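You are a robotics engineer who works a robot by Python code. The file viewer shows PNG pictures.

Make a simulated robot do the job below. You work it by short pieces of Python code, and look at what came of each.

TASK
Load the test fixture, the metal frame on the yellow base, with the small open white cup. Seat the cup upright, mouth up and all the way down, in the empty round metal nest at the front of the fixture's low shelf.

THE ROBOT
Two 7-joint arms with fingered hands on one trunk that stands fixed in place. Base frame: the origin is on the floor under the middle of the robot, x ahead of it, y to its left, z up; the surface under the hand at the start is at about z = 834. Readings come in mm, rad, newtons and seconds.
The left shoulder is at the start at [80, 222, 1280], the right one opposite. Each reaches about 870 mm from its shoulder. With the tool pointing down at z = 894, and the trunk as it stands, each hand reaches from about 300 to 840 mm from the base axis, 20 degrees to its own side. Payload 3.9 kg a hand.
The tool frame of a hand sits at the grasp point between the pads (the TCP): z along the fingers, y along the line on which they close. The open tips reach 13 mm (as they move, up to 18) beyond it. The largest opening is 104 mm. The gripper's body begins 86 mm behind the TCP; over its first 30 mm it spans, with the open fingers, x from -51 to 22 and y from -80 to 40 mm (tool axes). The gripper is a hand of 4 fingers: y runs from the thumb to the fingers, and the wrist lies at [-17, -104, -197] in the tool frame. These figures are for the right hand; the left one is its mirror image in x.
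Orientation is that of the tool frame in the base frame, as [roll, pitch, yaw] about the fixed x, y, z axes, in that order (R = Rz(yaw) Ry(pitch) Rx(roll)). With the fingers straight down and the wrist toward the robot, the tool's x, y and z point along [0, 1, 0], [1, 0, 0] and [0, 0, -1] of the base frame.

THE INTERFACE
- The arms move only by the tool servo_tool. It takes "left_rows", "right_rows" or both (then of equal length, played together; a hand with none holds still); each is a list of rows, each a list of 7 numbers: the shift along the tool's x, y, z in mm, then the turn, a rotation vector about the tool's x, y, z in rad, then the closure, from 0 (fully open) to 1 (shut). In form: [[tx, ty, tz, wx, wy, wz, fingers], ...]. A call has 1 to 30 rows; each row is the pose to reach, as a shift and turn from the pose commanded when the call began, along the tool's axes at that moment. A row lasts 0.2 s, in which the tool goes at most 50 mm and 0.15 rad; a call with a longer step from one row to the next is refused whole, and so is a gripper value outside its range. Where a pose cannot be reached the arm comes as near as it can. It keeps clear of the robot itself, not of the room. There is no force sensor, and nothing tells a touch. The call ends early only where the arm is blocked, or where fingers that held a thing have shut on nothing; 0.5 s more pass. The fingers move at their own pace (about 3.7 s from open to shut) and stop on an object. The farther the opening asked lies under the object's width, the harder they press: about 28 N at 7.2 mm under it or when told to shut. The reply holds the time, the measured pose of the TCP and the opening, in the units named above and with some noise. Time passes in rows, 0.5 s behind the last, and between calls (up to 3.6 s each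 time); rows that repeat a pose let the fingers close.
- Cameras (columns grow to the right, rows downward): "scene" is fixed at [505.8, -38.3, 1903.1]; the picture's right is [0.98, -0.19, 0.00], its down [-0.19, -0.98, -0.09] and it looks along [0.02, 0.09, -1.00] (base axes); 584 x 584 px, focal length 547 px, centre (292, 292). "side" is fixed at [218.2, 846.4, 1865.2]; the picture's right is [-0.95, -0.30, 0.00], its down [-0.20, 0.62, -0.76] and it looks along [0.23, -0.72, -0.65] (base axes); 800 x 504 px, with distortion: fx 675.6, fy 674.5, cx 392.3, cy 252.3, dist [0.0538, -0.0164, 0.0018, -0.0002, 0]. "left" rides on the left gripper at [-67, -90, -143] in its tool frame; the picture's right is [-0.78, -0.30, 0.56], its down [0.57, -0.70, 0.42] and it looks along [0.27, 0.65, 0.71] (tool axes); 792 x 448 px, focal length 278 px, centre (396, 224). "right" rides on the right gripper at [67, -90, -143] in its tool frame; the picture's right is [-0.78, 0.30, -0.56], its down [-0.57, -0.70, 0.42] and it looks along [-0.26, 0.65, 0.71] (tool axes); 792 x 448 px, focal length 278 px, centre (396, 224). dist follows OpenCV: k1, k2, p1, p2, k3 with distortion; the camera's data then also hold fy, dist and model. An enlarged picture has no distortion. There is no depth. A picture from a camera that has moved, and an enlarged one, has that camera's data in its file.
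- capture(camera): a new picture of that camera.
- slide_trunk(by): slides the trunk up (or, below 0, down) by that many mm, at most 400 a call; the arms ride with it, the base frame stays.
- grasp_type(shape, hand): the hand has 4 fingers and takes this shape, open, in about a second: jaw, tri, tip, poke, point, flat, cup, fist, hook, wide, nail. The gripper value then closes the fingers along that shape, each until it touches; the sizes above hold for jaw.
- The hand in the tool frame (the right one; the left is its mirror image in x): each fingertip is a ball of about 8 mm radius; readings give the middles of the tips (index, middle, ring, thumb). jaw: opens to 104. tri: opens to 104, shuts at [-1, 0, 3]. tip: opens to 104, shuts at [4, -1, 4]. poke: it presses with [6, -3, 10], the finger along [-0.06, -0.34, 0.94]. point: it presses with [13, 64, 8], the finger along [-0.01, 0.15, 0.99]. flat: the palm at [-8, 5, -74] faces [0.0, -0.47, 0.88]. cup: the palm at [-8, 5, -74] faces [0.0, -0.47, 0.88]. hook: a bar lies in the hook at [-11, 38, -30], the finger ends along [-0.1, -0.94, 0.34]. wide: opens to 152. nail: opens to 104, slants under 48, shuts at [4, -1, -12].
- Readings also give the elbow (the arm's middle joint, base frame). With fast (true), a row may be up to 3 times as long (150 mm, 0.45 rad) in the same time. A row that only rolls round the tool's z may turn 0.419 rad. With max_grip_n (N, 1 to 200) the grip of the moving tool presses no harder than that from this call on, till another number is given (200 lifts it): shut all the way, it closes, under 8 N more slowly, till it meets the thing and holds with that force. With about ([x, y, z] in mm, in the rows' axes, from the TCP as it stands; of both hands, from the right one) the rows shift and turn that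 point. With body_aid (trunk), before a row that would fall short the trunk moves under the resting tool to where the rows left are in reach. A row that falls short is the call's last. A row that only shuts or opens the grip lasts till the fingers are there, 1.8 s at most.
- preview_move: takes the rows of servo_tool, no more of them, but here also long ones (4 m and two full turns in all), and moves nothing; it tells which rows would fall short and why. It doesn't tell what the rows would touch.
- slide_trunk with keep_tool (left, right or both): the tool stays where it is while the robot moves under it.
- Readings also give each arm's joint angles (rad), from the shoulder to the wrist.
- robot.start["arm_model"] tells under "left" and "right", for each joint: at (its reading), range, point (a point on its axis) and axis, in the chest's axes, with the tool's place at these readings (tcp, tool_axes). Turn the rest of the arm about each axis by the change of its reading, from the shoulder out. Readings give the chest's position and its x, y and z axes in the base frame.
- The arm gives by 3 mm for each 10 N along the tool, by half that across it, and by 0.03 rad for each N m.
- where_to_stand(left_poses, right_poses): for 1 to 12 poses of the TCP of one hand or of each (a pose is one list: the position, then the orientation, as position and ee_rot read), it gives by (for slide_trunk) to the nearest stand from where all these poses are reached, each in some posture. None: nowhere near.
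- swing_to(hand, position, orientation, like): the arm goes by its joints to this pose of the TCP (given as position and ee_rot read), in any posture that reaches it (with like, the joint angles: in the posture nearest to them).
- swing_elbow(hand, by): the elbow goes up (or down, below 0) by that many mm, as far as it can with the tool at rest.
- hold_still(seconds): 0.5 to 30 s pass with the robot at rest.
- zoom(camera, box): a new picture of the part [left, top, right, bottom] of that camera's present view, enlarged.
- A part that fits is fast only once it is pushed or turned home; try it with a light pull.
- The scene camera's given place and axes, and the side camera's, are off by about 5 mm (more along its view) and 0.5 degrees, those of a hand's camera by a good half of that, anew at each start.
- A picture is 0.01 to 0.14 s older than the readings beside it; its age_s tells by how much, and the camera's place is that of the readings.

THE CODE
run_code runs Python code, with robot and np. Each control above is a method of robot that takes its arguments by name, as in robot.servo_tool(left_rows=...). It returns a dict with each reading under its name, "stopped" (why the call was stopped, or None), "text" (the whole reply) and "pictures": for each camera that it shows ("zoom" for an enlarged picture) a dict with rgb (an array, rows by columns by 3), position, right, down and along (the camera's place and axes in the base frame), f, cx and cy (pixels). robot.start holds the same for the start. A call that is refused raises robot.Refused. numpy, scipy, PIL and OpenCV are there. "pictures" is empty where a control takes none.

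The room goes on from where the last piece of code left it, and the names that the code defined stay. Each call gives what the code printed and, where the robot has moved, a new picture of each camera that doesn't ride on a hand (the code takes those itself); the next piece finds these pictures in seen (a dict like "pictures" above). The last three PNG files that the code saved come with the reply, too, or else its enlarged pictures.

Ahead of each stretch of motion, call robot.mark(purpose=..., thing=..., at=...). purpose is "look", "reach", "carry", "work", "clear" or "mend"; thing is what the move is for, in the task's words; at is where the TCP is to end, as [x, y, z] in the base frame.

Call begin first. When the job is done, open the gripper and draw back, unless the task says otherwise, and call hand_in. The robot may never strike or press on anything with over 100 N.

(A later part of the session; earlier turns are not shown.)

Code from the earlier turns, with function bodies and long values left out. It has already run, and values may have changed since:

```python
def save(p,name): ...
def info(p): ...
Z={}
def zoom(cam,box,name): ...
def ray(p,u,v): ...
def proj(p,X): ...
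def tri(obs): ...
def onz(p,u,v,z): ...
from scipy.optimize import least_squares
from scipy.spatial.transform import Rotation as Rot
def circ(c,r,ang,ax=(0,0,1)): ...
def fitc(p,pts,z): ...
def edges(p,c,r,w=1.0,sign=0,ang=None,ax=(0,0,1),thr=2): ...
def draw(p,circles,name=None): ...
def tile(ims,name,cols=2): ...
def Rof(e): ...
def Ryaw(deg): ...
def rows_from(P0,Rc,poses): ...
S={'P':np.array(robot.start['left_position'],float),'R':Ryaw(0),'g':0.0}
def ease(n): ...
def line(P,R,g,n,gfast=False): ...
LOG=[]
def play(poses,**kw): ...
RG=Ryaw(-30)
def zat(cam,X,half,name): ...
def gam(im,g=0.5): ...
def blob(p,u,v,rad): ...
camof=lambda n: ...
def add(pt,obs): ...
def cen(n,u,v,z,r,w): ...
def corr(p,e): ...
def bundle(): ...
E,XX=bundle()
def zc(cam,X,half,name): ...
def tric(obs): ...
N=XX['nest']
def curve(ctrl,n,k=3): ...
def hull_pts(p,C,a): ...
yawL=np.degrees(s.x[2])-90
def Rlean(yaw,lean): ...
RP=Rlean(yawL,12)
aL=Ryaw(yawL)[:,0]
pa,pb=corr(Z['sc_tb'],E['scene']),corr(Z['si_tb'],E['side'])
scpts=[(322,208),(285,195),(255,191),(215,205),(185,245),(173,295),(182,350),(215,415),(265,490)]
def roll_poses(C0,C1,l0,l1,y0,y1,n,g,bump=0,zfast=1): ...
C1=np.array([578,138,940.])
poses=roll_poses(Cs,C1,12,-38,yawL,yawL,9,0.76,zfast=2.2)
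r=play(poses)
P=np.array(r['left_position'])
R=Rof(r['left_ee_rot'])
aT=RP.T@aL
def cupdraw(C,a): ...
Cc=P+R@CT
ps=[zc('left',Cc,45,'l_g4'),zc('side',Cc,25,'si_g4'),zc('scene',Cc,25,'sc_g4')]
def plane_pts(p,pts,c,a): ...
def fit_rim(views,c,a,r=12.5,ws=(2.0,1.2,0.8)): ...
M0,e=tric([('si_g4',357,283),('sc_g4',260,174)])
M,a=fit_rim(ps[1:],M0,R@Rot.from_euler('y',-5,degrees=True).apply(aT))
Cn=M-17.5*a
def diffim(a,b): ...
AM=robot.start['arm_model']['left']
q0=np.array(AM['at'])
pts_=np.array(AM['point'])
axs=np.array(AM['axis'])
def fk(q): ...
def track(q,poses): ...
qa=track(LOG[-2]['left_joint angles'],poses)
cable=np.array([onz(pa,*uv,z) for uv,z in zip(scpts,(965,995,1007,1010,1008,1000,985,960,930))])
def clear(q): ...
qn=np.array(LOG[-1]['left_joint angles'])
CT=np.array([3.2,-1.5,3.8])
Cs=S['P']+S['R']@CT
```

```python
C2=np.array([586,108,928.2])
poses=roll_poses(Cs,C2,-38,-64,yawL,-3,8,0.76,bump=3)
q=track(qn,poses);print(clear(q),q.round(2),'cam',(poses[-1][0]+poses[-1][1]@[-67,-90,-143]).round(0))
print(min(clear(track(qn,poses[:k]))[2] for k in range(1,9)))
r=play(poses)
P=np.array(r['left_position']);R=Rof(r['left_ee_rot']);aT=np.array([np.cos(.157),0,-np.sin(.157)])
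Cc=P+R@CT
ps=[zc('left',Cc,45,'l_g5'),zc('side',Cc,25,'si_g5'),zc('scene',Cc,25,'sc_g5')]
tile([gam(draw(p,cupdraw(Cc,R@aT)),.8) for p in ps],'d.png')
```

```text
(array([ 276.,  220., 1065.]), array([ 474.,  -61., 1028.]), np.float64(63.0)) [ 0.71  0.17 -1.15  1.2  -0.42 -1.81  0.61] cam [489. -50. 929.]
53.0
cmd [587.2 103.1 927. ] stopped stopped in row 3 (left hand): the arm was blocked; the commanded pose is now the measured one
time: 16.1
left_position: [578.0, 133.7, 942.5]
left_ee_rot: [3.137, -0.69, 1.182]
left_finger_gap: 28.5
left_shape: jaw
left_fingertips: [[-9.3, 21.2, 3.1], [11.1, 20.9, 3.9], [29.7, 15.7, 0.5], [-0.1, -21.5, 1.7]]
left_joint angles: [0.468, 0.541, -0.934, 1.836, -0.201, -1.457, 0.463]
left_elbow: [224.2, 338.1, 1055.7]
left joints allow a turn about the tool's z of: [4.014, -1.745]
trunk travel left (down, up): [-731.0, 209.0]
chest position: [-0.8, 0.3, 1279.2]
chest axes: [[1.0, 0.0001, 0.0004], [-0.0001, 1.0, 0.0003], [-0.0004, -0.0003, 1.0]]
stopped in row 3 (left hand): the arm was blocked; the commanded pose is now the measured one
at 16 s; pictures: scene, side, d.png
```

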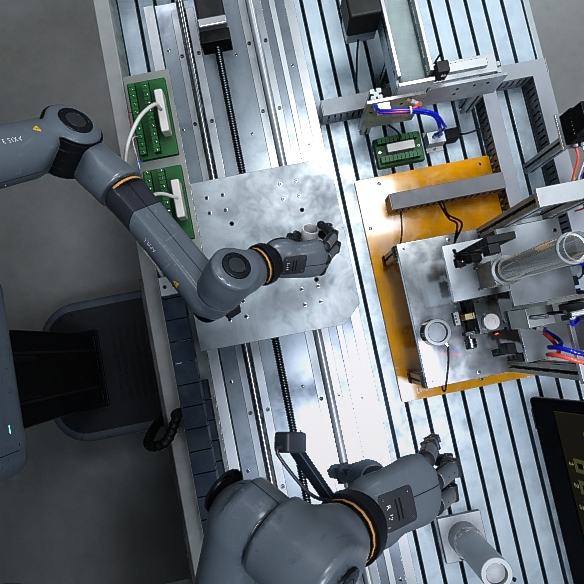

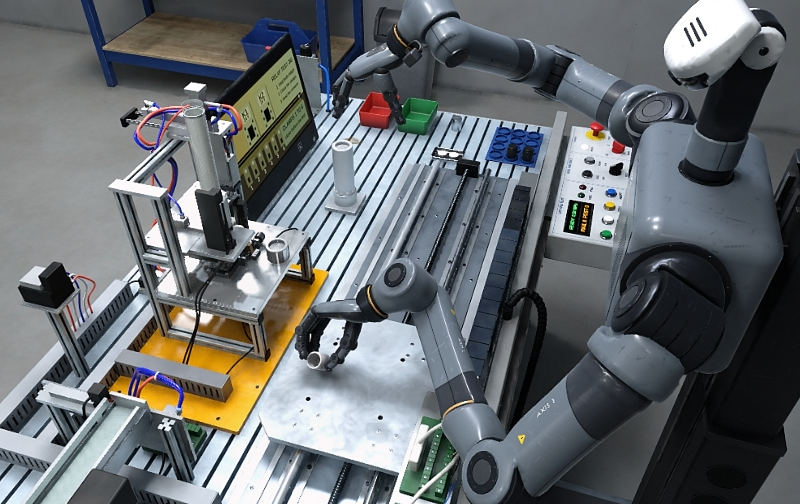

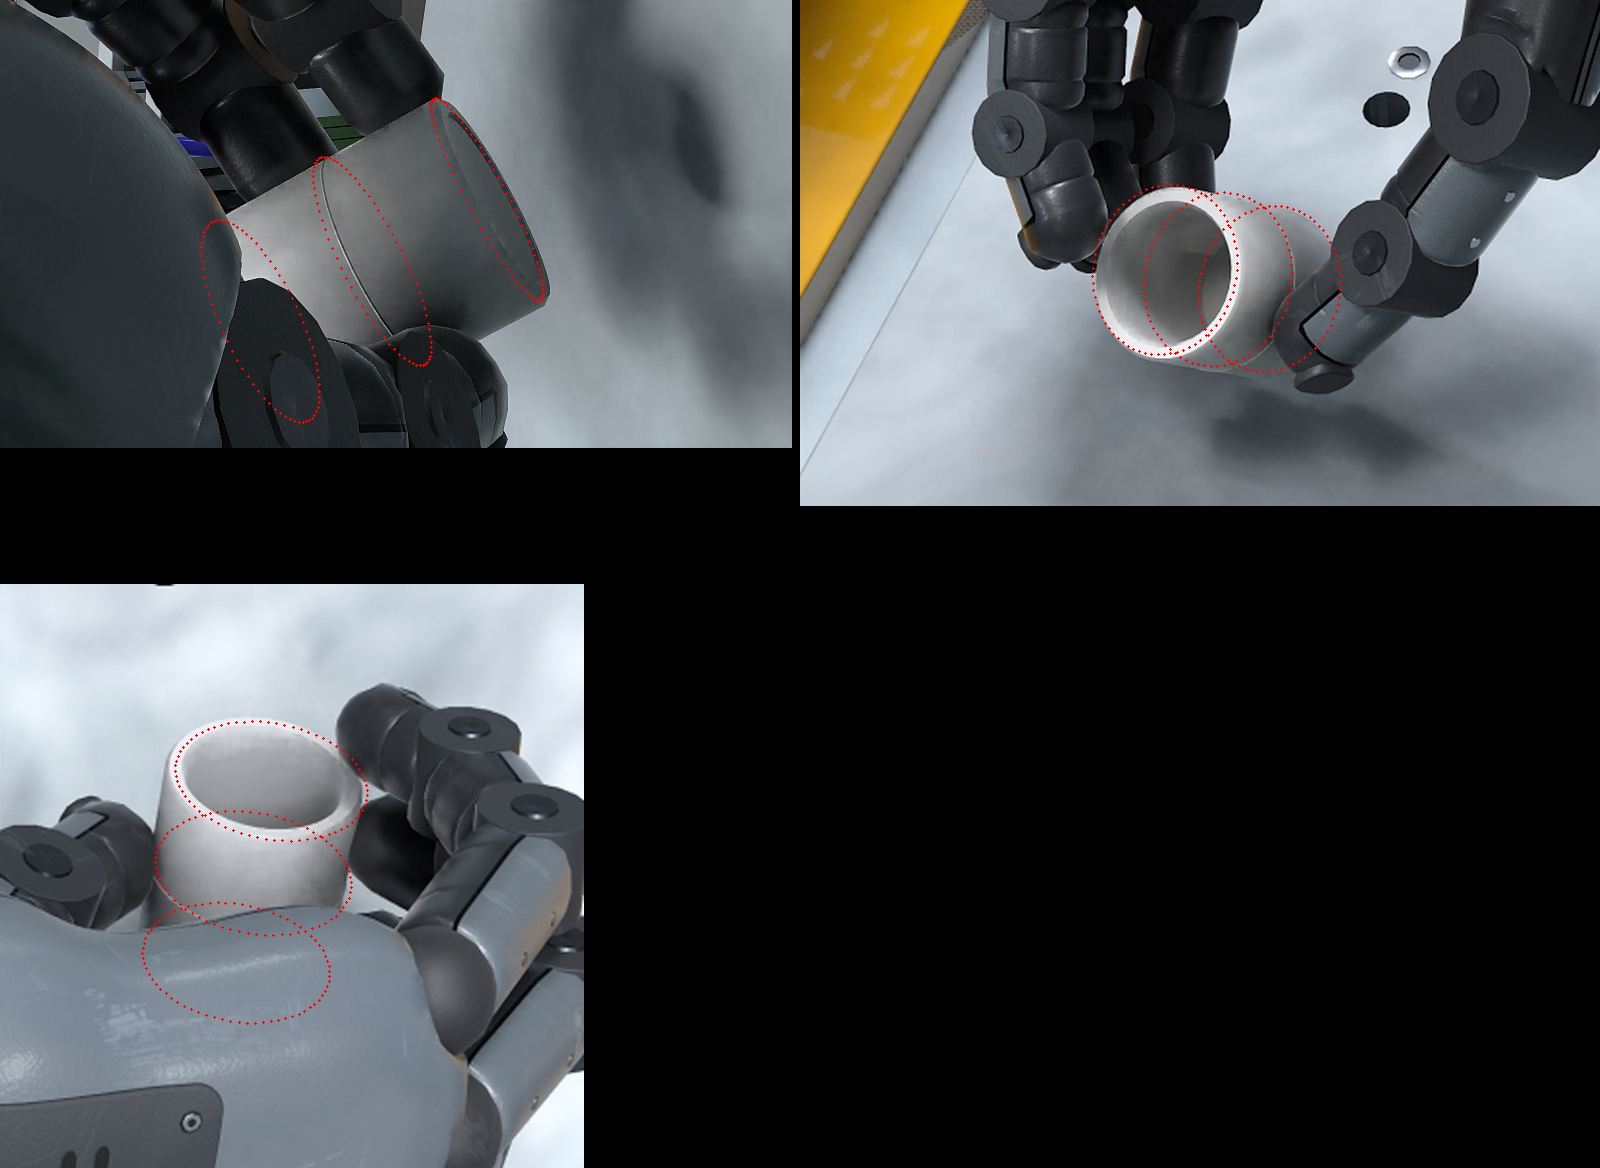

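```python
def clear(q,dz=0):
    J=fk(q)[2];p5,a5=J[4];A=p5+a5*115+[0,0,dz];B=p5-a5*232+[0,0,dz];t=np.clip((cable-A)@(B-A)/((B-A)@(B-A)),0,1)
    d=np.linalg.norm(cable-A-np.outer(t,B-A),axis=1)
    return A.round(0),B.round(0),d.min().round(0),(t[d.argmin()]*347).round(0)
for k in range(0,9): print(k,clear(track(qn,poses[:k])))
qb=np.array(LOG[-1]['left_joint angles']);print('now',clear(qb))
a_=zc('side',[300,230,1020],70,'si_b');b_=zc('scene',[300,230,1020],85,'sc_b')
A,B=clear(qb)[:2]
tile([gam(draw(p,[(c,.5) for c in cable]+[(A+(B-A)*t,38,B-A) for t in (0.15,.3,.5,.75,1)]),.7) for p in (a_,b_)],'e.png')
```

```text
0 (array([ 236.,  357., 1034.]), array([ 404.,   54., 1060.]), np.float64(37.0), np.float64(145.0))
1 (array([ 239.,  352., 1034.]), array([ 406.,   50., 1058.]), np.float64(36.0), np.float64(140.0))
2 (array([ 245.,  341., 1033.]), array([ 408.,   35., 1049.]), np.float64(31.0), np.float64(128.0))
3 (array([ 255.,  324., 1032.]), array([ 413.,   15., 1037.]), np.float64(26.0), np.float64(109.0))
4 (array([ 266.,  303., 1033.]), array([ 419.,   -8., 1021.]), np.float64(22.0), np.float64(87.0))
5 (array([ 276.,  281., 1036.]), array([ 428.,  -29., 1005.]), np.float64(23.0), np.float64(64.0))
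6 (array([ 283.,  260., 1039.]), array([437., -47., 989.]), np.float64(26.0), np.float64(44.0))
7 (array([ 288.,  245., 1043.]), array([443., -58., 978.]), np.float64(31.0), np.float64(30.0))
8 (array([ 289.,  239., 1045.]), array([446., -62., 974.]), np.float64(34.0), np.float64(25.0))
now (array([ 239.,  351., 1034.]), array([ 406.,   48., 1056.]), np.float64(35.0), np.float64(139.0))
at 16 s; pictures: e.png
```

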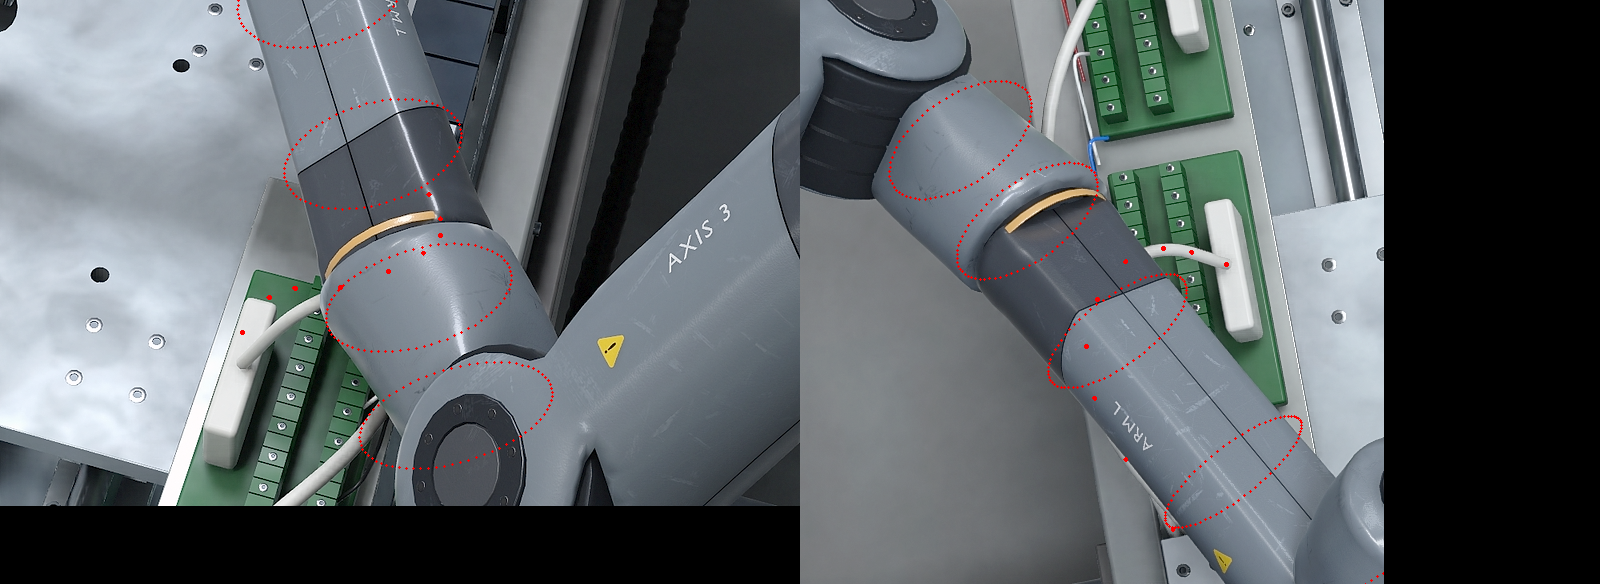

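```python
cable0=cable.copy()
from scipy.interpolate import interp1d
cd=interp1d(np.arange(9),cable0,axis=0)(np.linspace(0,8,33))
cable=np.vstack([cd,cd[:24]+[0,160,0],[[325,100,942],[340,100,935],[325,85,942]]])
def elbow_up(q,by):
    q=np.array(q,float);P_,R_,J=fk(q);z0=J[3][0][2]
    while fk(q)[2][3][0][2]<z0+by:
        Pq,Rq,J=fk(q);Jm=np.array([np.r_[np.cross(a,Pq-p)/1000,a] for p,a in J]).T;nv=np.linalg.svd(Jm)[2][-1]
        if fk(q+.01*nv)[2][3][0][2]<J[3][0][2]: nv=-nv
        q=track(q+.01*nv,[(P_,R_,0)])
    return q
rr=LOG[-1];S['P']=np.array(rr['left_position'],float);S['R']=Rof(rr['left_ee_rot']);S['g']=0.76
Cs=S['P']+S['R']@CT;l0=np.degrees(rr['left_ee_rot'][1]);y0=np.degrees(rr['left_ee_rot'][2])-90;print(l0,y0,Cs)
for by in (50,70,90):
    qe=elbow_up(qb,by);print('by',by,clear(qe),qe.round(2))
    for xy,yw,ln in (((586,108),-3,-64),((582,115),-12,-63),((578,135),y0,-60)):
        C2=np.array([*xy,928.2])
        p1=roll_poses(Cs,C2,l0,ln,y0,yw,8,0.76,bump=3);p2=roll_poses(C2,C2+[0,0,2],ln,0,yw,-30,10,0.5)
        q=qe;cl=[];qs=[]
        for po in p1+p2:
            q=track(q,[po]);cl.append(clear(q)[2]);qs.append(q)
        print('  ',xy,round(yw),min(cl),clear(qs[7])[1],qs[7].round(2),qs[-1].round(2),'cam',(p1[-1][0]+p1[-1][1]@[-67,-90,-143]).round(0))
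```

```text
-39.5340878640268 -22.276388615536703 [578.48224154 138.78812989 941.60090195]
by 50 (array([ 281.,  384., 1089.]), array([ 401.,   61., 1055.]), np.float64(65.0), np.float64(155.0)) [ 0.66  0.71 -1.15  1.88 -0.03 -1.47  0.68]
   (586, 108) -3 55.0 [441. -56. 977.] [ 0.85  0.26 -1.35  1.26 -0.15 -1.87  0.75] [ 0.54  0.79 -0.8   1.89  0.65 -1.05  0.48] cam [489. -50. 929.]
   (582, 115) -12 51.0 [414. -26. 979.] [ 0.81  0.39 -1.38  1.45 -0.21 -1.79  0.71] [ 0.55  0.83 -0.82  1.91  0.67 -1.03  0.5 ] cam [462. -26. 932.]
   (578, 135) -22 40.0 [390.  27. 987.] [ 0.74  0.58 -1.37  1.67 -0.27 -1.63  0.67] [ 0.56  0.93 -0.85  1.94  0.71 -0.97  0.52] cam [435.  18. 941.]
by 70 (array([ 295.,  391., 1112.]), array([ 400.,   65., 1056.]), np.float64(78.0), np.float64(165.0)) [ 0.74  0.76 -1.24  1.89  0.02 -1.47  0.76]
   (586, 108) -3 70.0 [439. -54. 978.] [ 0.91  0.28 -1.43  1.28 -0.05 -1.88  0.81] [ 0.62  0.87 -0.91  1.89  0.69 -0.99  0.56] cam [489. -50. 929.]
   (582, 115) -12 65.0 [413. -22. 980.] [ 0.87  0.41 -1.45  1.47 -0.12 -1.8   0.77] [ 0.63  0.91 -0.93  1.92  0.7  -0.96  0.58] cam [462. -26. 932.]
   (578, 135) -22 53.0 [389.  31. 988.] [ 0.81  0.61 -1.45  1.69 -0.2  -1.64  0.73] [ 0.64  1.   -0.97  1.95  0.74 -0.9   0.6 ] cam [435.  18. 941.]
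by 90 (array([ 307.,  395., 1133.]), array([ 399.,   69., 1056.]), np.float64(89.0), np.float64(176.0)) [ 0.82  0.8  -1.33  1.9   0.07 -1.46  0.83]
   (586, 108) -3 84.0 [437. -51. 980.] [ 0.96  0.3  -1.5   1.3   0.04 -1.89  0.86] [ 0.7   0.93 -1.01  1.9   0.71 -0.93  0.64] cam [489. -50. 929.]
   (582, 115) -12 79.0 [411. -20. 982.] [ 0.93  0.43 -1.52  1.49 -0.04 -1.81  0.83] [ 0.71  0.97 -1.04  1.92  0.72 -0.9   0.66] cam [462. -26. 932.]
   (578, 135) -22 65.0 [388.  34. 990.] [ 0.88  0.63 -1.53  1.7  -0.13 -1.65  0.8 ] [ 0.73  1.06 -1.09  1.95  0.75 -0.83  0.67] cam [435.  18. 941.]
at 16 s; pictures: none, as the robot has not moved
```

```python
robot.mark(purpose='mend',thing='small open white cup: stand it upright on the plate, elbow clear of the cable',at=[583,110,927])
r=robot.swing_elbow(hand='left',by=80);LOG.append(r)
print('\n'.join(l for l in r['text'].split('\n') if not l.startswith('right')))
qe=np.array(r['left_joint angles'])
S['P']=(S['P']+np.array(r['left_position']))/2;S['R']=Rof(r['left_ee_rot']);Cs=S['P']+S['R']@CT
C2=np.array([582,115,928.8]);Y2=-12;L2=-63
poses=roll_poses(Cs,C2,l0,L2,y0,Y2,7,0.76,bump=3)
cl=min(clear(track(qe,poses[:k]))[2] for k in range(1,8));print('clear',cl)
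pv=robot.preview_move(left_rows=rows_from(S['P'],S['R'],poses))['text'];print(pv)
if r['stopped'] is None and cl>58 and pv.startswith('every'):
    r=play(poses)
P=np.array(r['left_position']);R=Rof(r['left_ee_rot']);Cc=P+R@CT
ps=[zc('left',Cc,45,'l_g6'),zc('side',Cc,25,'si_g6'),zc('scene',Cc,25,'sc_g6')]
tile([gam(draw(p,cupdraw(Cc,R@aT)),.8) for p in ps],'f.png')
```

```text
time: 17.2
left_position: [578.0, 133.5, 942.2]
left_ee_rot: [3.137, -0.69, 1.184]
left_finger_gap: 28.5
left_shape: jaw
left_fingertips: [[-9.3, 21.2, 3.1], [11.1, 20.9, 3.9], [29.7, 15.7, 0.5], [-0.1, -21.5, 1.7]]
left_joint angles: [0.75, 0.761, -1.253, 1.895, 0.028, -1.471, 0.771]
left_elbow: [275.4, 376.4, 1131.7]
trunk travel left (down, up): [-731.0, 209.0]
chest position: [2.1, -0.3, 1279.0]
chest axes: [[1.0, -0.0001, -0.0002], [0.0001, 1.0, 0.0001], [0.0002, -0.0001, 1.0]]
clear 68.0
every row is in reach
left fingertips at the last pose, as now bent (base frame): [[602.0, 104.0, 918.0], [604.0, 114.0, 936.0], [600.0, 121.0, 955.0], [561.0, 116.0, 927.0]]
cmd [582.5 110.  927.7] stopped None
time: 18.9
left_position: [581.4, 109.9, 927.0]
left_ee_rot: [-3.137, -1.095, 1.358]
left_finger_gap: 28.5
left_shape: jaw
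left_fingertips: [[-9.3, 21.2, 3.1], [11.1, 20.9, 3.9], [29.7, 15.7, 0.5], [-0.1, -21.5, 1.7]]
left_joint angles: [0.878, 0.415, -1.463, 1.478, -0.108, -1.806, 0.778]
left_elbow: [310.7, 280.4, 1111.5]
left joints allow a turn about the tool's z of: [2.269, -1.222]
trunk travel left (down, up): [-731.0, 209.0]
chest position: [2.2, -0.5, 1278.9]
chest axes: [[1.0, -0.0001, -0.0003], [0.0001, 1.0, 0.0002], [0.0003, -0.0002, 1.0]]
at 19 s; pictures: scene, side, f.png
```

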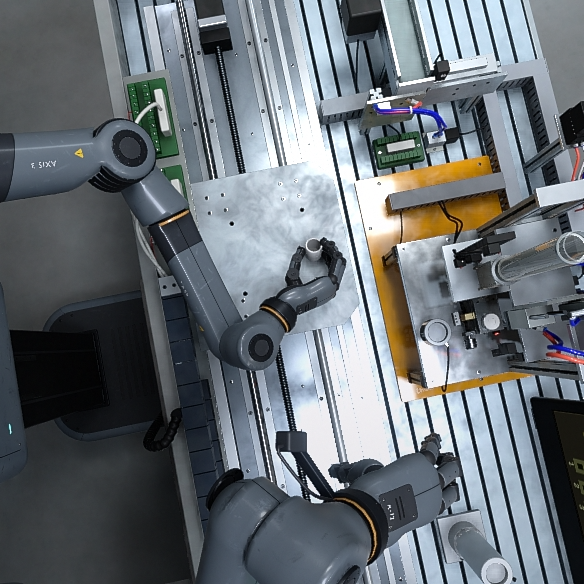

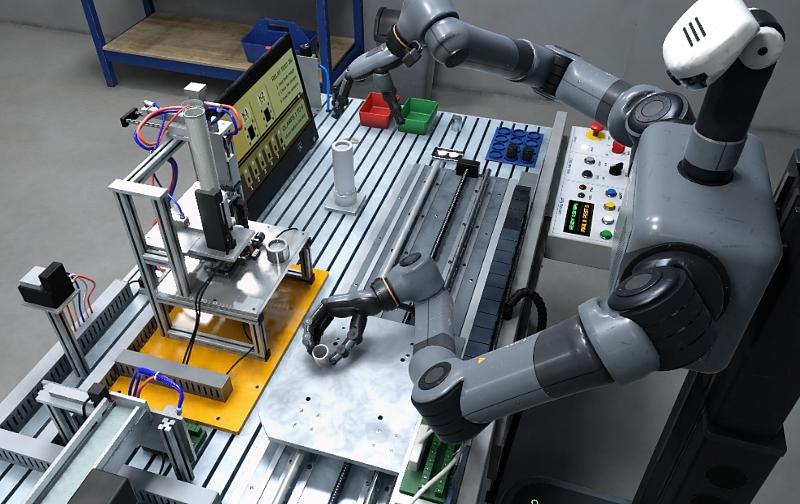

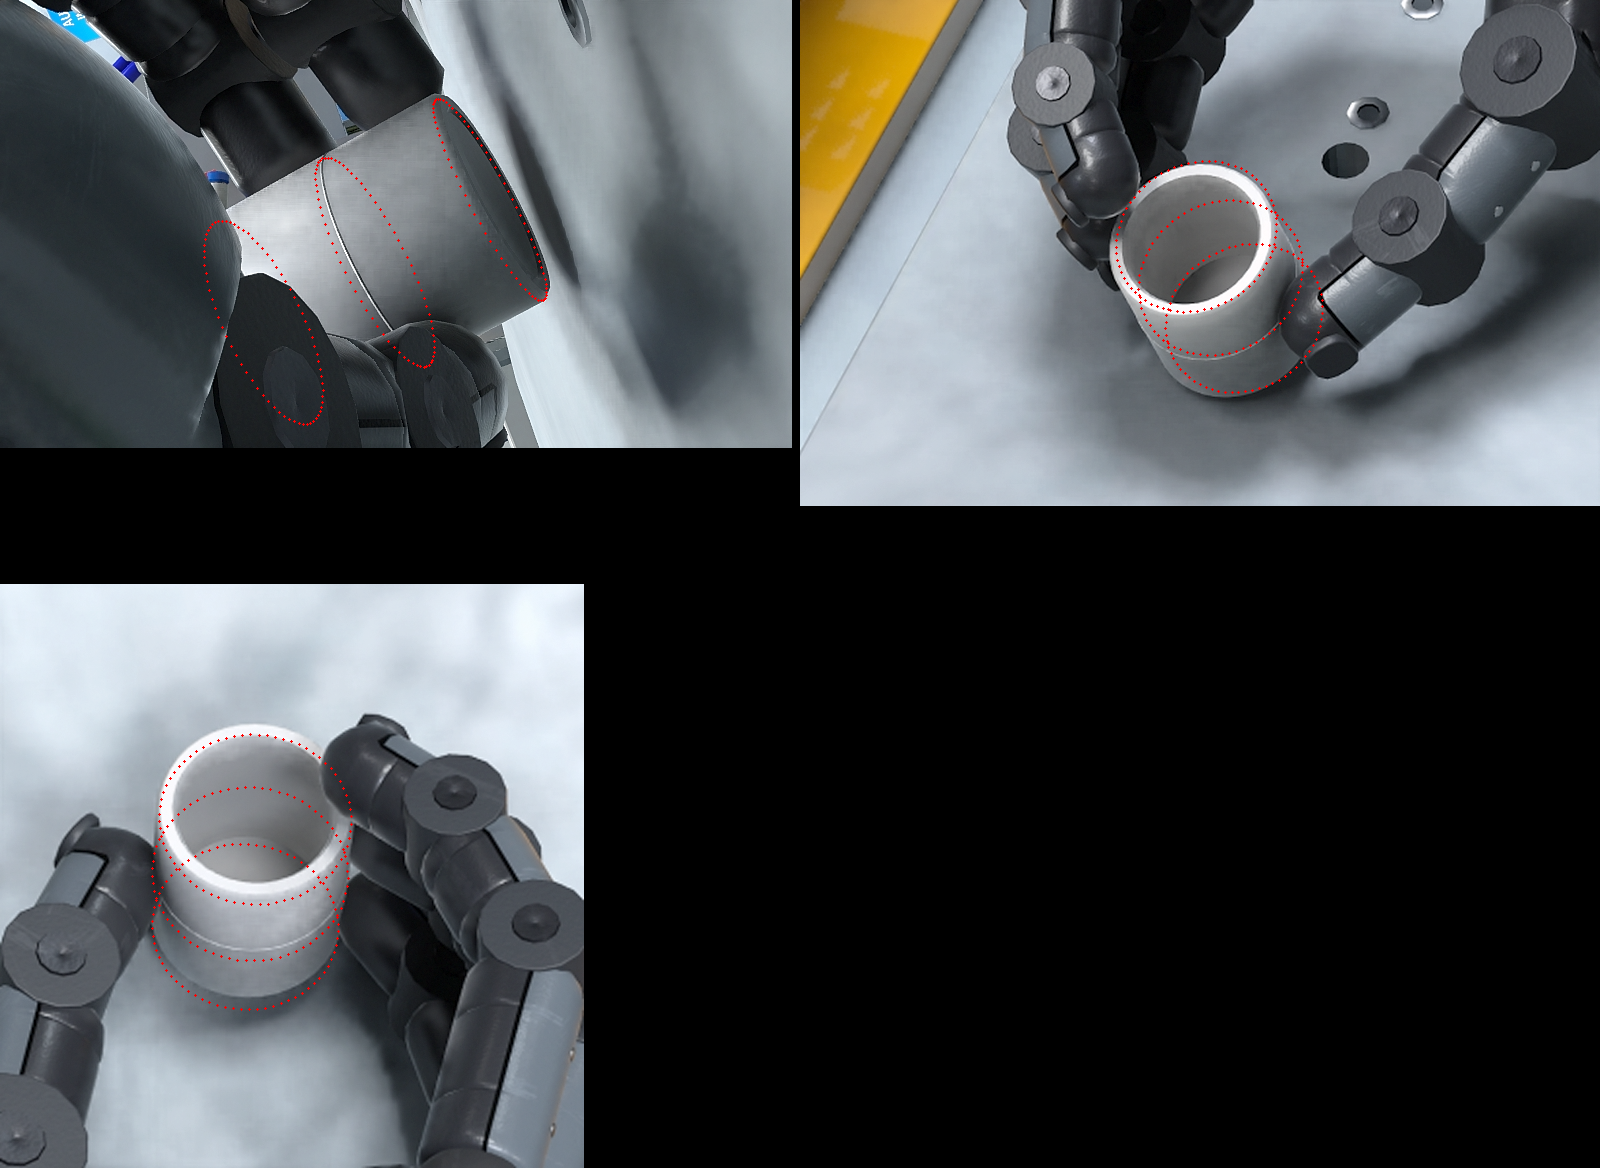

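```python
r=play([(S['P'],S['R'],0.52)])
Cc=np.array([581,110,924.5])
ps=[zc('left',Cc,45,'l_g7'),zc('side',Cc,25,'si_g7'),zc('scene',Cc,25,'sc_g7')]
tile([gam(draw(p,cupdraw(Cc,np.array([0,0,1.]))),.8) for p in ps],'g.png')
```

```text
cmd [582.5 110.  927.7] stopped None
time: 20.3
left_position: [581.2, 110.1, 927.3]
left_ee_rot: [-3.137, -1.093, 1.357]
left_finger_gap: 49.2
left_shape: jaw
left_fingertips: [[-10.1, 31.6, 4.3], [11.4, 33.2, 4.0], [32.0, 32.0, 0.3], [0.0, -34.9, 3.5]]
left_joint angles: [0.878, 0.417, -1.461, 1.48, -0.108, -1.805, 0.778]
left_elbow: [310.7, 280.4, 1111.5]
left joints allow a turn about the tool's z of: [2.269, -1.222]
trunk travel left (down, up): [-731.0, 209.0]
chest position: [2.0, -0.3, 1278.9]
chest axes: [[1.0, 0.0, -0.0002], [0.0, 1.0, 0.0001], [0.0002, -0.0001, 1.0]]
at 20 s; pictures: scene, side, g.png
```

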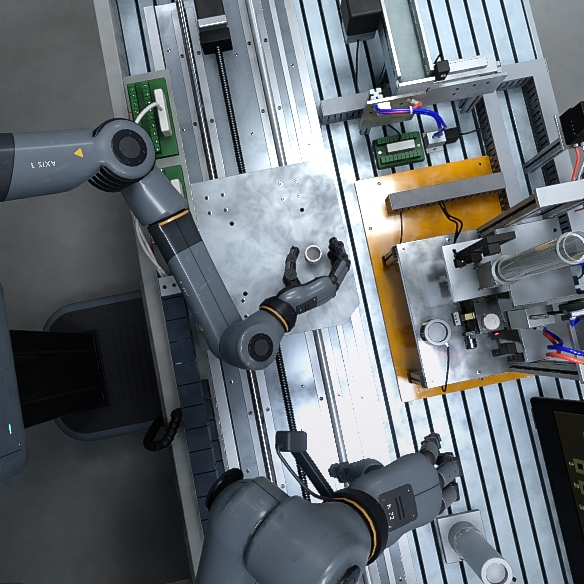

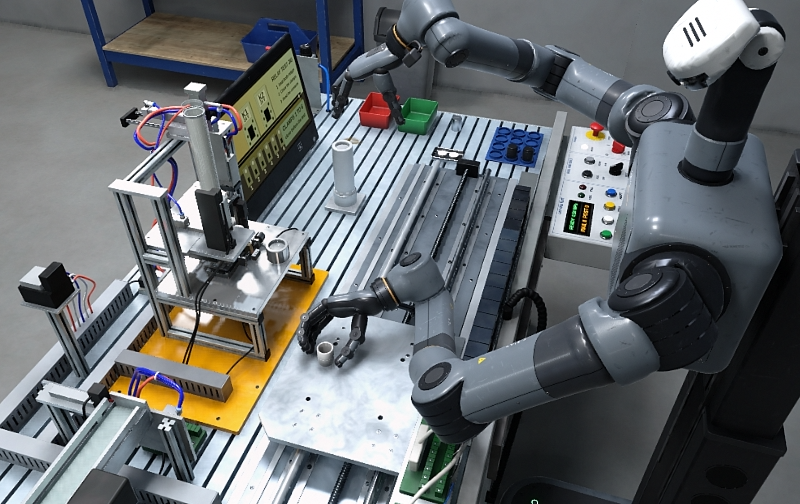

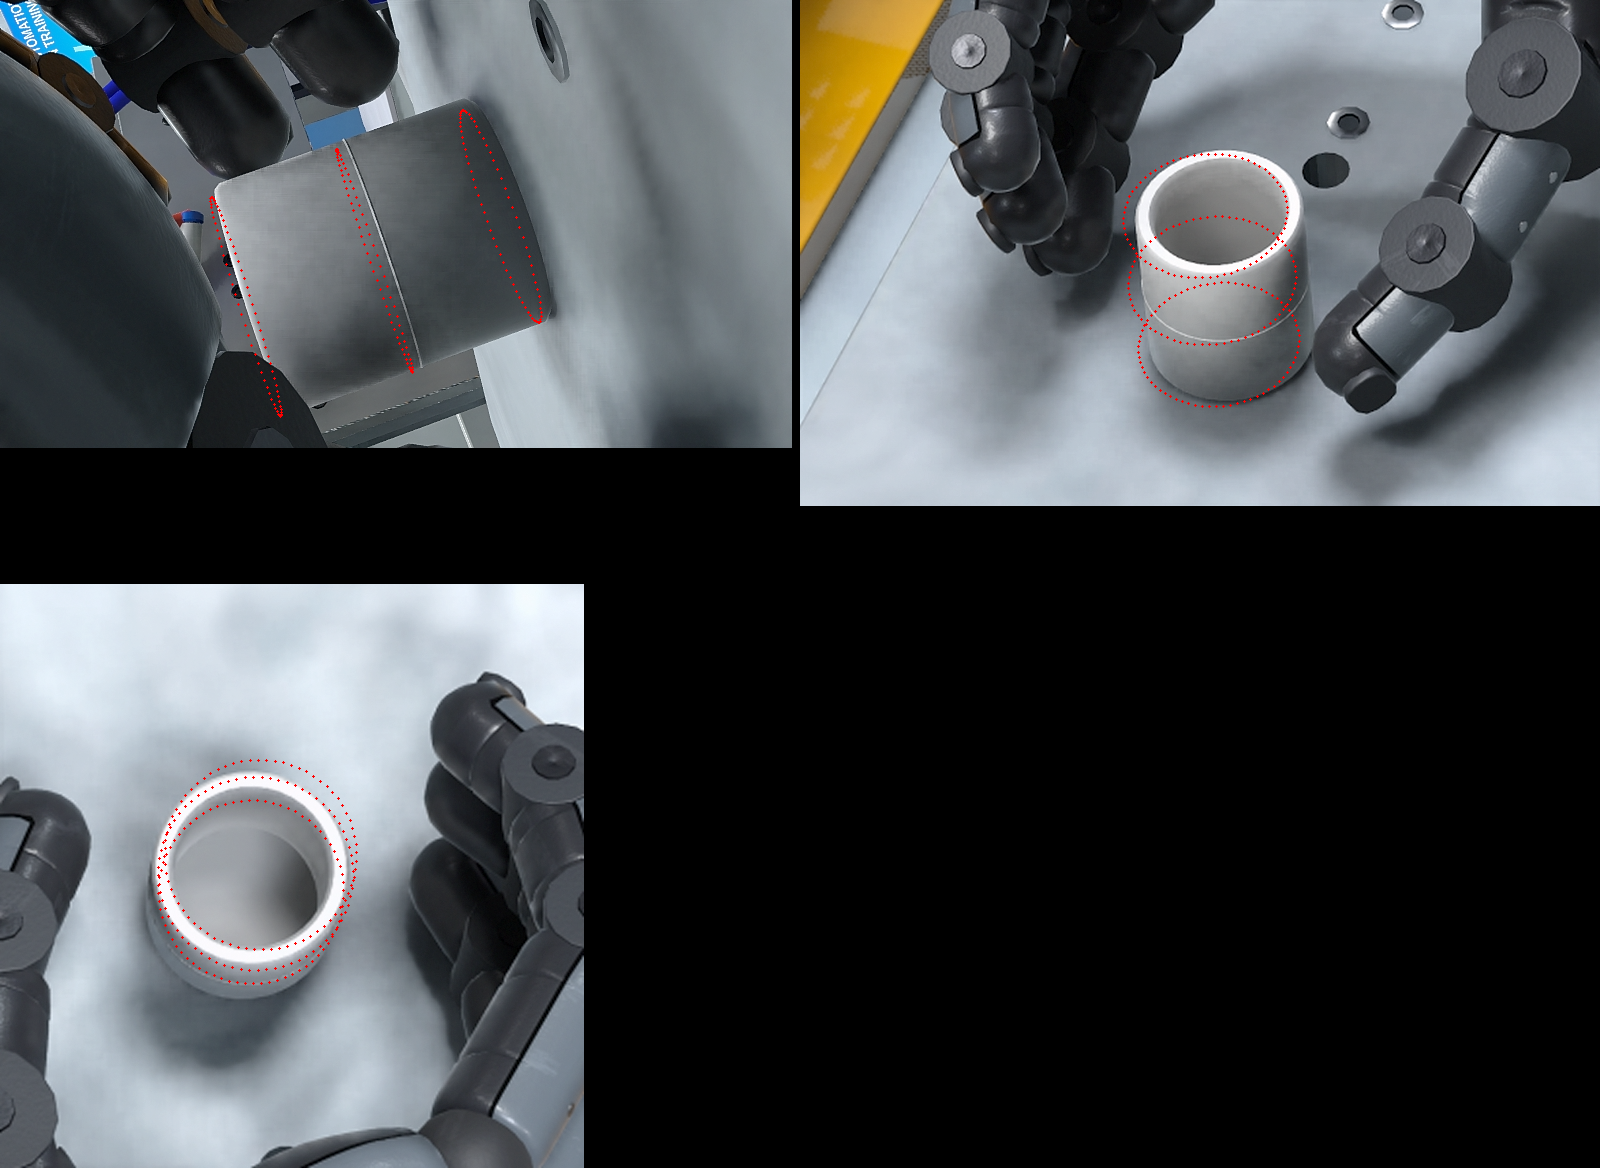

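```python
cs=[]
for p,uv in ((ps[1],(418,211)),(ps[2],(250,283))):
    c=onz(p,*uv,941.9)
    for it in range(2):
        q,e=fitc(p,edges(p,c,12.5,1.0,1),941.9);c=np.r_[q[:2],941.9]
    print(q.round(2),e);cs.append(c)
CU=np.mean(cs,0)
CT=np.array([0.5,-0.3,3.5]);Cs=S['P']+S['R']@CT;C3=np.array([CU[0],CU[1],929.3])
bias=np.array([0.8,0.2,0.2])  # commanded minus measured so far
poses=roll_poses(Cs,C3+bias,L2,0,Y2,-30,12,0.52,bump=4,zfast=2.5)
qe=np.array(r['left_joint angles']);print('clear',min(clear(track(qe,poses[:k]))[2] for k in range(1,13)))
robot.mark(purpose='reach',thing='small open white cup',at=poses[-1][0].tolist())
r=play(poses)
P=np.array(r['left_position']);R=Rof(r['left_ee_rot'])
p=zc('left',CU-[0,0,15],45,'l_g8')
c=CU.copy()
for w in (2,1,.8):
    q,e=fitc(p,edges(p,c,12.5,w,1,thr=20),941.9);c=np.r_[q[:2],941.9]
print(q.round(2),e,'cup in tool (hand cam)',(R.T@(c-P)).round(2),'(fixed cams)',(R.T@(CU-P)).round(2))
tile([gam(draw(p,[(c,12.5),(c-[0,0,35],14.5)]),.8)],'h.png',1)
```

```text
[579.11 108.29  12.5 ] 0.046762972495064226
[579.22 108.26  12.49] 0.030524813648189486
clear 68.0
cmd [580.  107.9 933. ] stopped None
time: 23.1
left_position: [579.3, 107.1, 932.8]
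left_ee_rot: [-3.139, -0.003, 1.049]
left_finger_gap: 49.7
left_shape: jaw
left_fingertips: [[-10.1, 31.6, 4.3], [11.4, 33.2, 4.0], [31.7, 32.8, -0.6], [0.0, -34.9, 3.5]]
left_joint angles: [0.634, 0.906, -0.948, 1.918, 0.684, -0.963, 0.602]
left_elbow: [243.7, 417.3, 1141.6]
left joints allow a turn about the tool's z of: [3.316, -1.571]
trunk travel left (down, up): [-731.0, 209.0]
chest position: [-0.0, 0.1, 1279.2]
chest axes: [[1.0, 0.0, 0.0], [0.0, 1.0, 0.0], [0.0, 0.0, 1.0]]
[578.41 107.82  12.46] 0.023979200743577067 cup in tool (hand cam) [ 0.21 -1.15 -9.1 ] (fixed cams) [ 0.98 -0.73 -9.1 ]
at 23 s; pictures: scene, side, h.png
```

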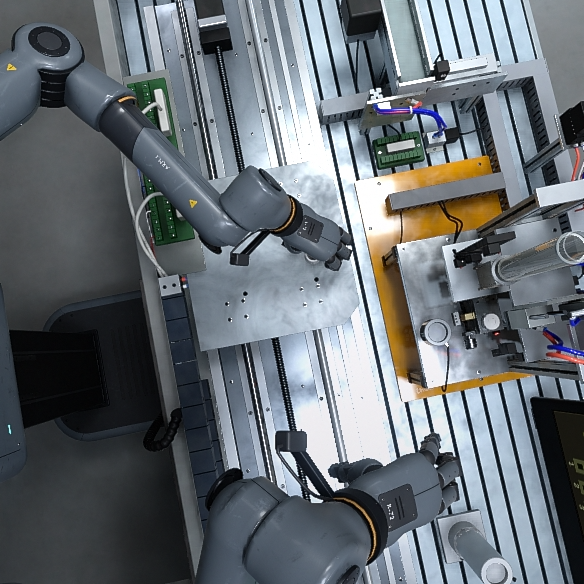

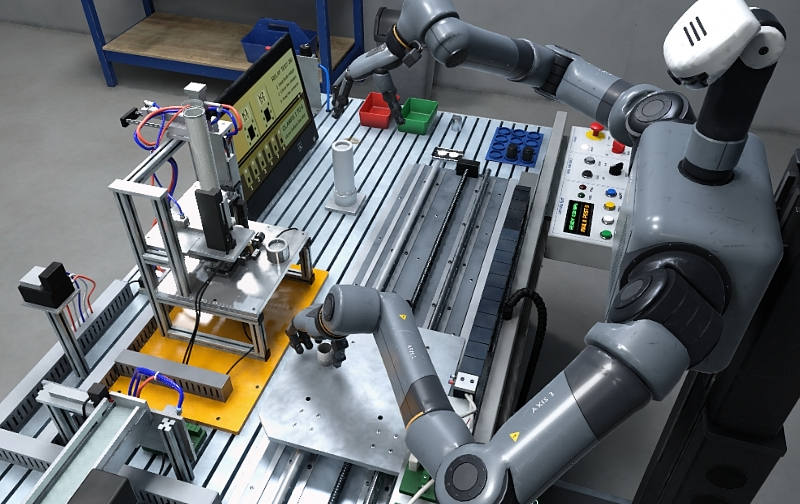

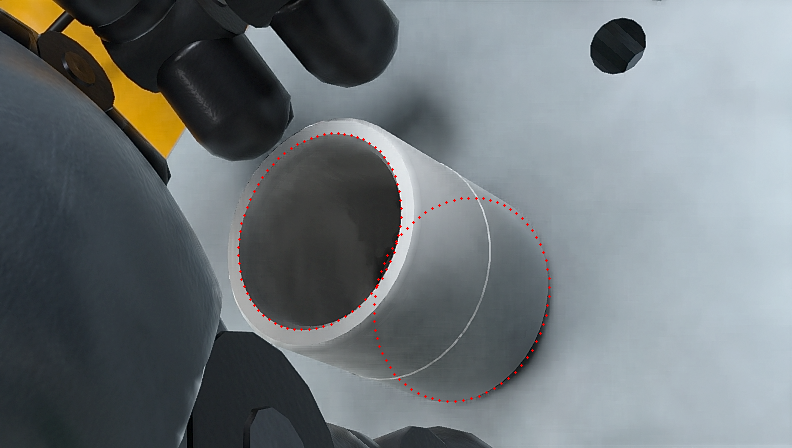

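```python
r=play([(S['P'],S['R'],0.78)],max_grip_n=3)
def inhand(name,r):
    P=np.array(r['left_position']);R=Rof(r['left_ee_rot'])
    p=robot.zoom(camera='left',box=[352,236,442,326])['pictures']['zoom'];Z[name]=p;p=corr(p,E['left'])
    z=P[2]+9.1;c=np.array([P[0],P[1],z])
    for w in (2,1,.8):
        q,e=fitc(p,edges(p,c,12.5,w,1,thr=20),z);c=np.r_[q[:2],z]
    print(name,'rim',q.round(2),round(e,3),'in tool',(R.T@(c-P)).round(2))
    return p,c
p1,c1=inhand('l_k1',r)
robot.mark(purpose='carry',thing='small open white cup to the round metal nest',at=[748.5,-68.0,1018.0])
r=play(line(S['P']+[0,0,14],RG,0.78,4))
p2,c2=inhand('l_k2',r)
p3=zc('side',c2-[0,0,15],25,'si_k2')
tile([gam(draw(p1,[(c1,12.5),(c1-[0,0,35],14.5)]),.8),gam(draw(p2,[(c2,12.5),(c2-[0,0,35],14.5)]),.8),diffim(p1,p2),gam(draw(p3,[(c2,12.5),(c2-[0,0,35],14.5)]),.8)],'i.png')
```

```text
cmd [580.  107.9 933. ] stopped None
time: 24.6
left_position: [579.3, 107.1, 932.6]
left_ee_rot: [-3.139, -0.003, 1.049]
left_finger_gap: 23.2
left_shape: jaw
left_fingertips: [[-9.3, 19.5, 4.3], [11.5, 20.6, 4.0], [30.9, 15.2, 0.6], [-0.5, -21.3, 2.8]]
left_joint angles: [0.634, 0.906, -0.948, 1.918, 0.682, -0.965, 0.602]
left_elbow: [243.7, 417.3, 1141.6]
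left joints allow a turn about the tool's z of: [3.316, -1.571]
trunk travel left (down, up): [-731.0, 209.0]
chest position: [0.1, 0.1, 1279.2]
chest axes: [[1.0, 0.0, -0.0002], [0.0, 1.0, 0.0], [0.0002, 0.0, 1.0]]
l_k1 rim [579.2  107.77  12.47] 0.045 in tool [ 0.56 -0.44 -9.1 ]
cmd [580.  107.9 947. ] stopped None
time: 25.9
left_position: [579.2, 108.9, 948.9]
left_ee_rot: [-3.138, -0.003, 1.049]
left_finger_gap: 24.1
left_shape: jaw
left_fingertips: [[-9.3, 19.5, 4.3], [11.5, 20.6, 4.0], [31.5, 14.7, 0.3], [-0.1, -21.3, 3.6]]
left_joint angles: [0.646, 0.922, -0.93, 1.944, 0.707, -0.991, 0.604]
left_elbow: [245.2, 421.8, 1148.3]
left joints allow a turn about the tool's z of: [3.316, -1.571]
trunk travel left (down, up): [-731.0, 209.0]
chest position: [0.1, 0.1, 1279.2]
chest axes: [[1.0, 0.0, -0.0002], [0.0, 1.0, 0.0], [0.0002, 0.0, 1.0]]
l_k2 rim [576.82 107.49  12.59] 0.096 in tool [-2.39 -1.39 -9.1 ]
at 26 s; pictures: scene, side, i.png
```

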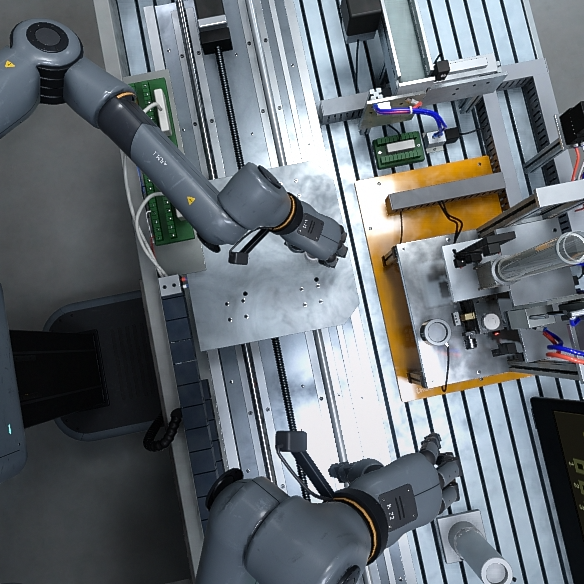

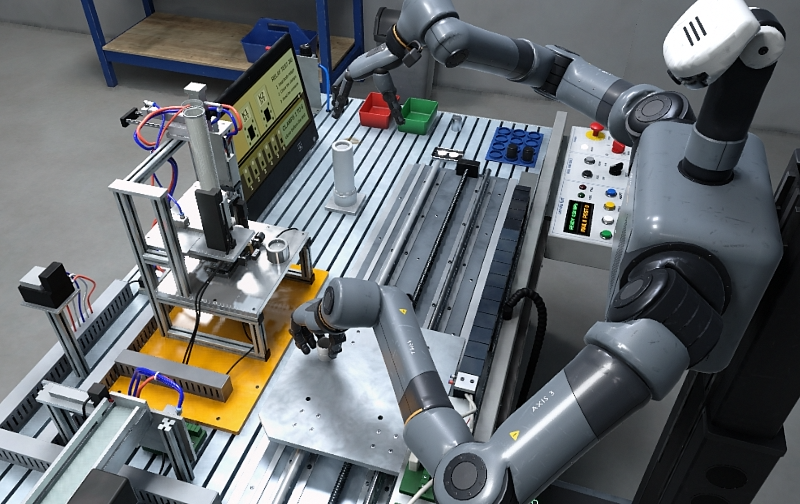

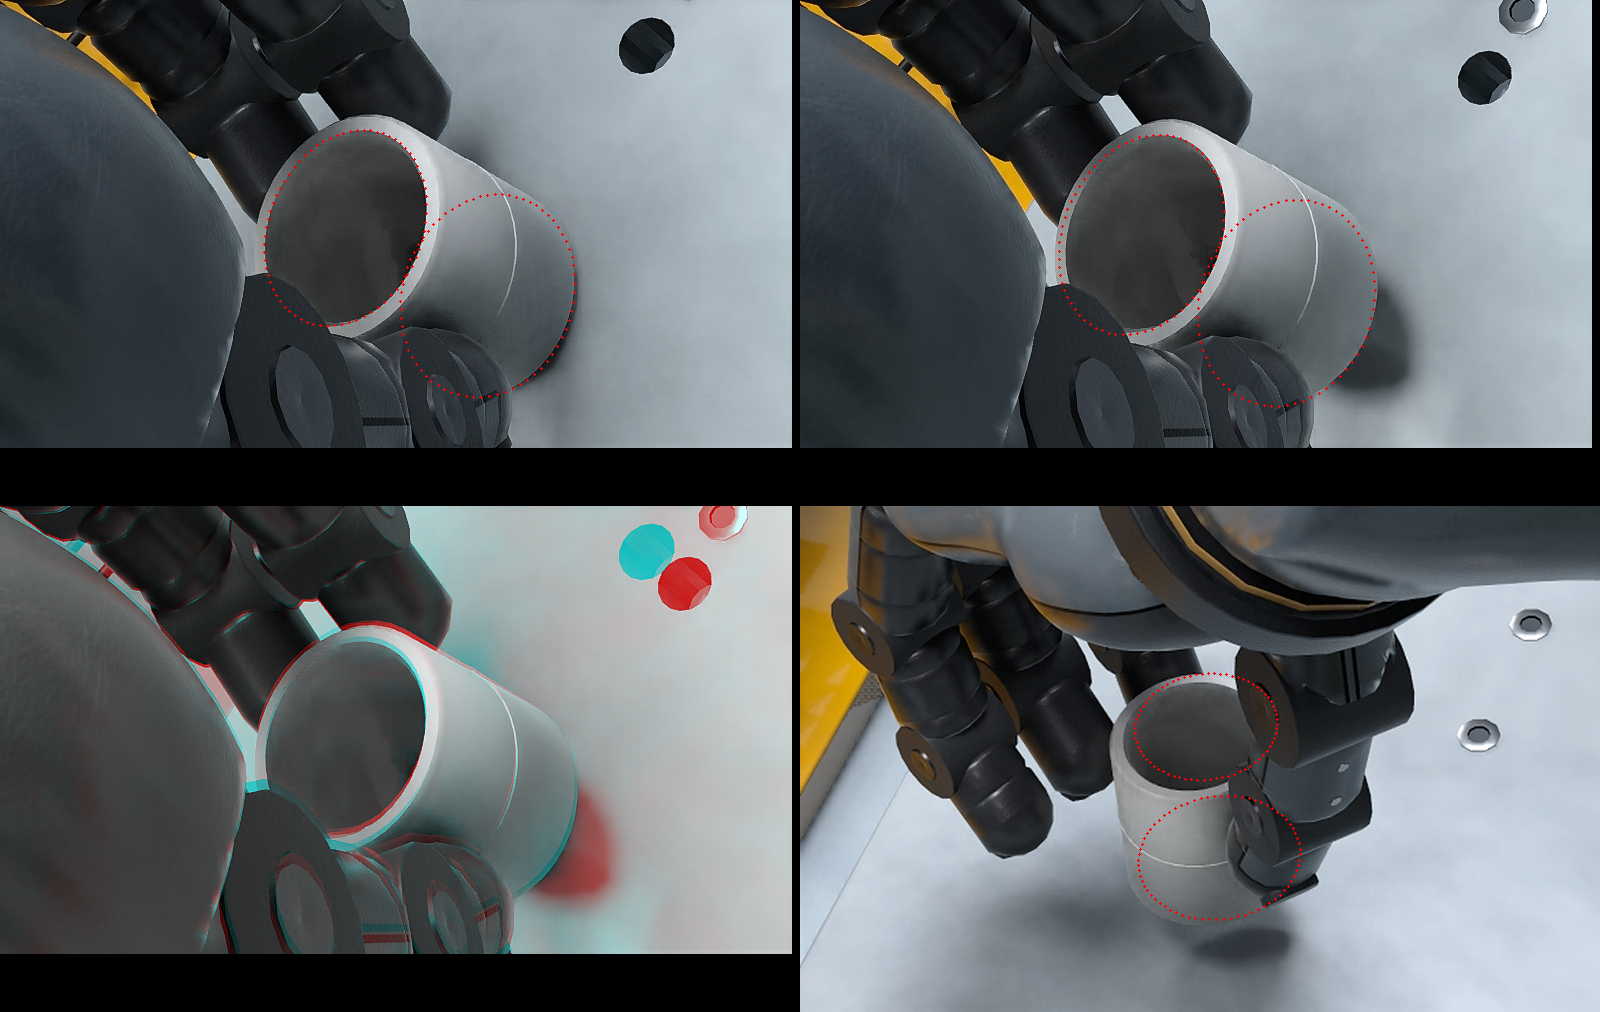

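```python
def toolcam(p,r):
    P=np.array(r['left_position']);R=Rof(r['left_ee_rot']);q=dict(p)
    q['position']=R.T@(np.array(p['position'])-P)
    for k in ('right','down','along'): q[k]=R.T@np.array(p[k])
    return q
for n,r_ in (('l_g8',LOG[-3]),('l_k1',LOG[-2]),('l_k2',LOG[-1]),('l_g',LOG[1]),('l_cup1',LOG[0])):
    t=toolcam(Z[n],r_);print(n,np.round(Z[n]['position'],1),t['position'].round(2),t['along'].round(4))
TC=corr(toolcam(Z['l_cup1'],LOG[0]),E['left'])
def astool(n):
    q=dict(Z[n]);q.update({k:TC[k] for k in ('position','right','down','along')});return q
def fit1(p,c,a,r=12.5):
    c=np.array(c,float);a=np.array(a,float)
    for w in (2,1,.7):
        e=edges(p,c,r,w,1,ax=a,thr=40,ang=np.linspace(0,2*np.pi,240,endpoint=False))
        def un(q): aa=np.array([q[3],q[4],np.sign(a[2])]);return q[:3],aa/np.linalg.norm(aa)
        s=least_squares(lambda q:(np.linalg.norm(plane_pts(p,e,*un(q))-q[:3],axis=1)-r)/0.06,np.r_[c,a[:2]],loss='cauchy');c,a=un(s.x)
    return c,a,np.median(abs(s.fun))*.06,len(e)
for n in ('l_g','l_g8','l_k1','l_k2'):
    c,a,e,k=fit1(astool(n),[0.5,-.5,-9],[0,0,-1]);print(n,c.round(2),a.round(3),round(e,3),k)
H=np.array([N[0]+0.4,N[1]-0.2,1036.0])
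path=curve([S['P'],S['P']+[3,-6,45],[610,30,1045],[660,-68,1050],[715,-71,1043],H],16)
qe=np.array(r['left_joint angles']);qh=track(qe,[(x,RG,0) for x in path]);print(path.round(0),qh.round(2),clear(qh),min(clear(track(qe,[(x,RG,0) for x in path[:k]]))[2] for k in range(1,17)))
print(r['right_position'],r['right_elbow'])
```

```text
l_g8 [ 467.6   95.5 1076.3] [ -65.3   -91.43 -143.46] [0.265  0.648  0.7141]
l_k1 [ 467.6   95.3 1076. ] [ -65.47  -91.33 -143.36] [0.266  0.6474 0.7142]
l_k2 [ 467.3   94.5 1090. ] [ -67.84  -90.34 -140.98] [0.2649 0.648  0.7141]
l_g [ 364.8  188.7 1076. ] [ -66.19  -90.44 -141.95] [0.2656 0.6495 0.7124]
l_cup1 [ 358.1  194.6 1118.2] [ -66.14  -89.92 -142.37] [0.2671 0.6476 0.7137]
l_g [ 1.71  1.27 -7.26] [-0.008  0.03  -1.   ] 0.03 179
l_g8 [ 0.01  0.59 -7.62] [ 0.004 -0.007 -1.   ] 0.024 222
l_k1 [ 0.28  1.23 -7.85] [ 0.008 -0.011 -1.   ] 0.024 174
l_k2 [ 0.56  0.53 -7.87] [ 0.025 -0.008 -1.   ] 0.023 179
[[ 580.  107.  950.]
 [ 581.  105.  960.]
 [ 583.  100.  975.]
 [ 588.   89.  991.]
 [ 594.   73. 1008.]
 [ 603.   53. 1022.]
 [ 613.   29. 1034.]
 [ 625.    3. 1042.]
 [ 639.  -22. 1046.]
 [ 657.  -45. 1048.]
 [ 678.  -60. 1047.]
 [ 701.  -67. 1044.]
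 [ 720.  -69. 1041.]
 [ 736.  -69. 1039.]
 [ 745.  -68. 1037.]
 [ 749.  -68. 1036.]] [ 1.31  0.22 -1.01  0.86  0.98 -0.98  0.36] (array([ 387.,  212., 1212.]), array([ 623.,  -42., 1220.]), np.float64(213.0), np.float64(0.0)) 124.0
[592.0, -195.3, 1248.0] [284.9, -433.1, 1263.0]
at 26 s; pictures: none, as the robot has not moved
```

```python
M1=np.array([600,62,1012.])
r=play([(x,RG,0.78) for x in curve([S['P'],S['P']+[1,-3,25],M1-[8,-18,18],M1],6)])
Z['l_k3']=robot.zoom(camera='left',box=[352,236,442,326])['pictures']['zoom']
for n in ('l_k1','l_k2','l_k3'):
    c,a,e,k=fit1(astool(n),[0.5,.5,-8],[0,0,-1]);print(n,c.round(2),a.round(3),round(e,3),k)
tile([diffim(Z['l_k2'],Z['l_k3'])],'j.png',1)
```

```text
cmd [ 600.   62. 1012.] stopped None
time: 27.6
left_position: [600.2, 62.6, 1012.9]
left_ee_rot: [-3.138, -0.003, 1.049]
left_finger_gap: 23.6
left_shape: jaw
left_fingertips: [[-9.3, 19.5, 4.3], [11.5, 20.6, 4.0], [31.5, 14.7, 0.3], [0.7, -21.3, 3.3]]
left_joint angles: [0.812, 0.826, -0.909, 1.916, 0.782, -1.147, 0.634]
left_elbow: [285.1, 389.2, 1163.0]
left joints allow a turn about the tool's z of: [2.618, -1.396]
trunk travel left (down, up): [-731.0, 209.0]
chest position: [0.1, 0.0, 1279.2]
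chest axes: [[1.0, 0.0, -0.0002], [0.0, 1.0, 0.0], [0.0002, 0.0, 1.0]]
l_k1 [ 0.28  1.23 -7.85] [ 0.008 -0.011 -1.   ] 0.032 174
l_k2 [ 0.54  0.51 -7.91] [ 0.025 -0.008 -1.   ] 0.023 179
l_k3 [ 0.28  1.17 -7.75] [ 0.002  0.013 -1.   ] 0.027 194
at 28 s; pictures: scene, side, j.png
```

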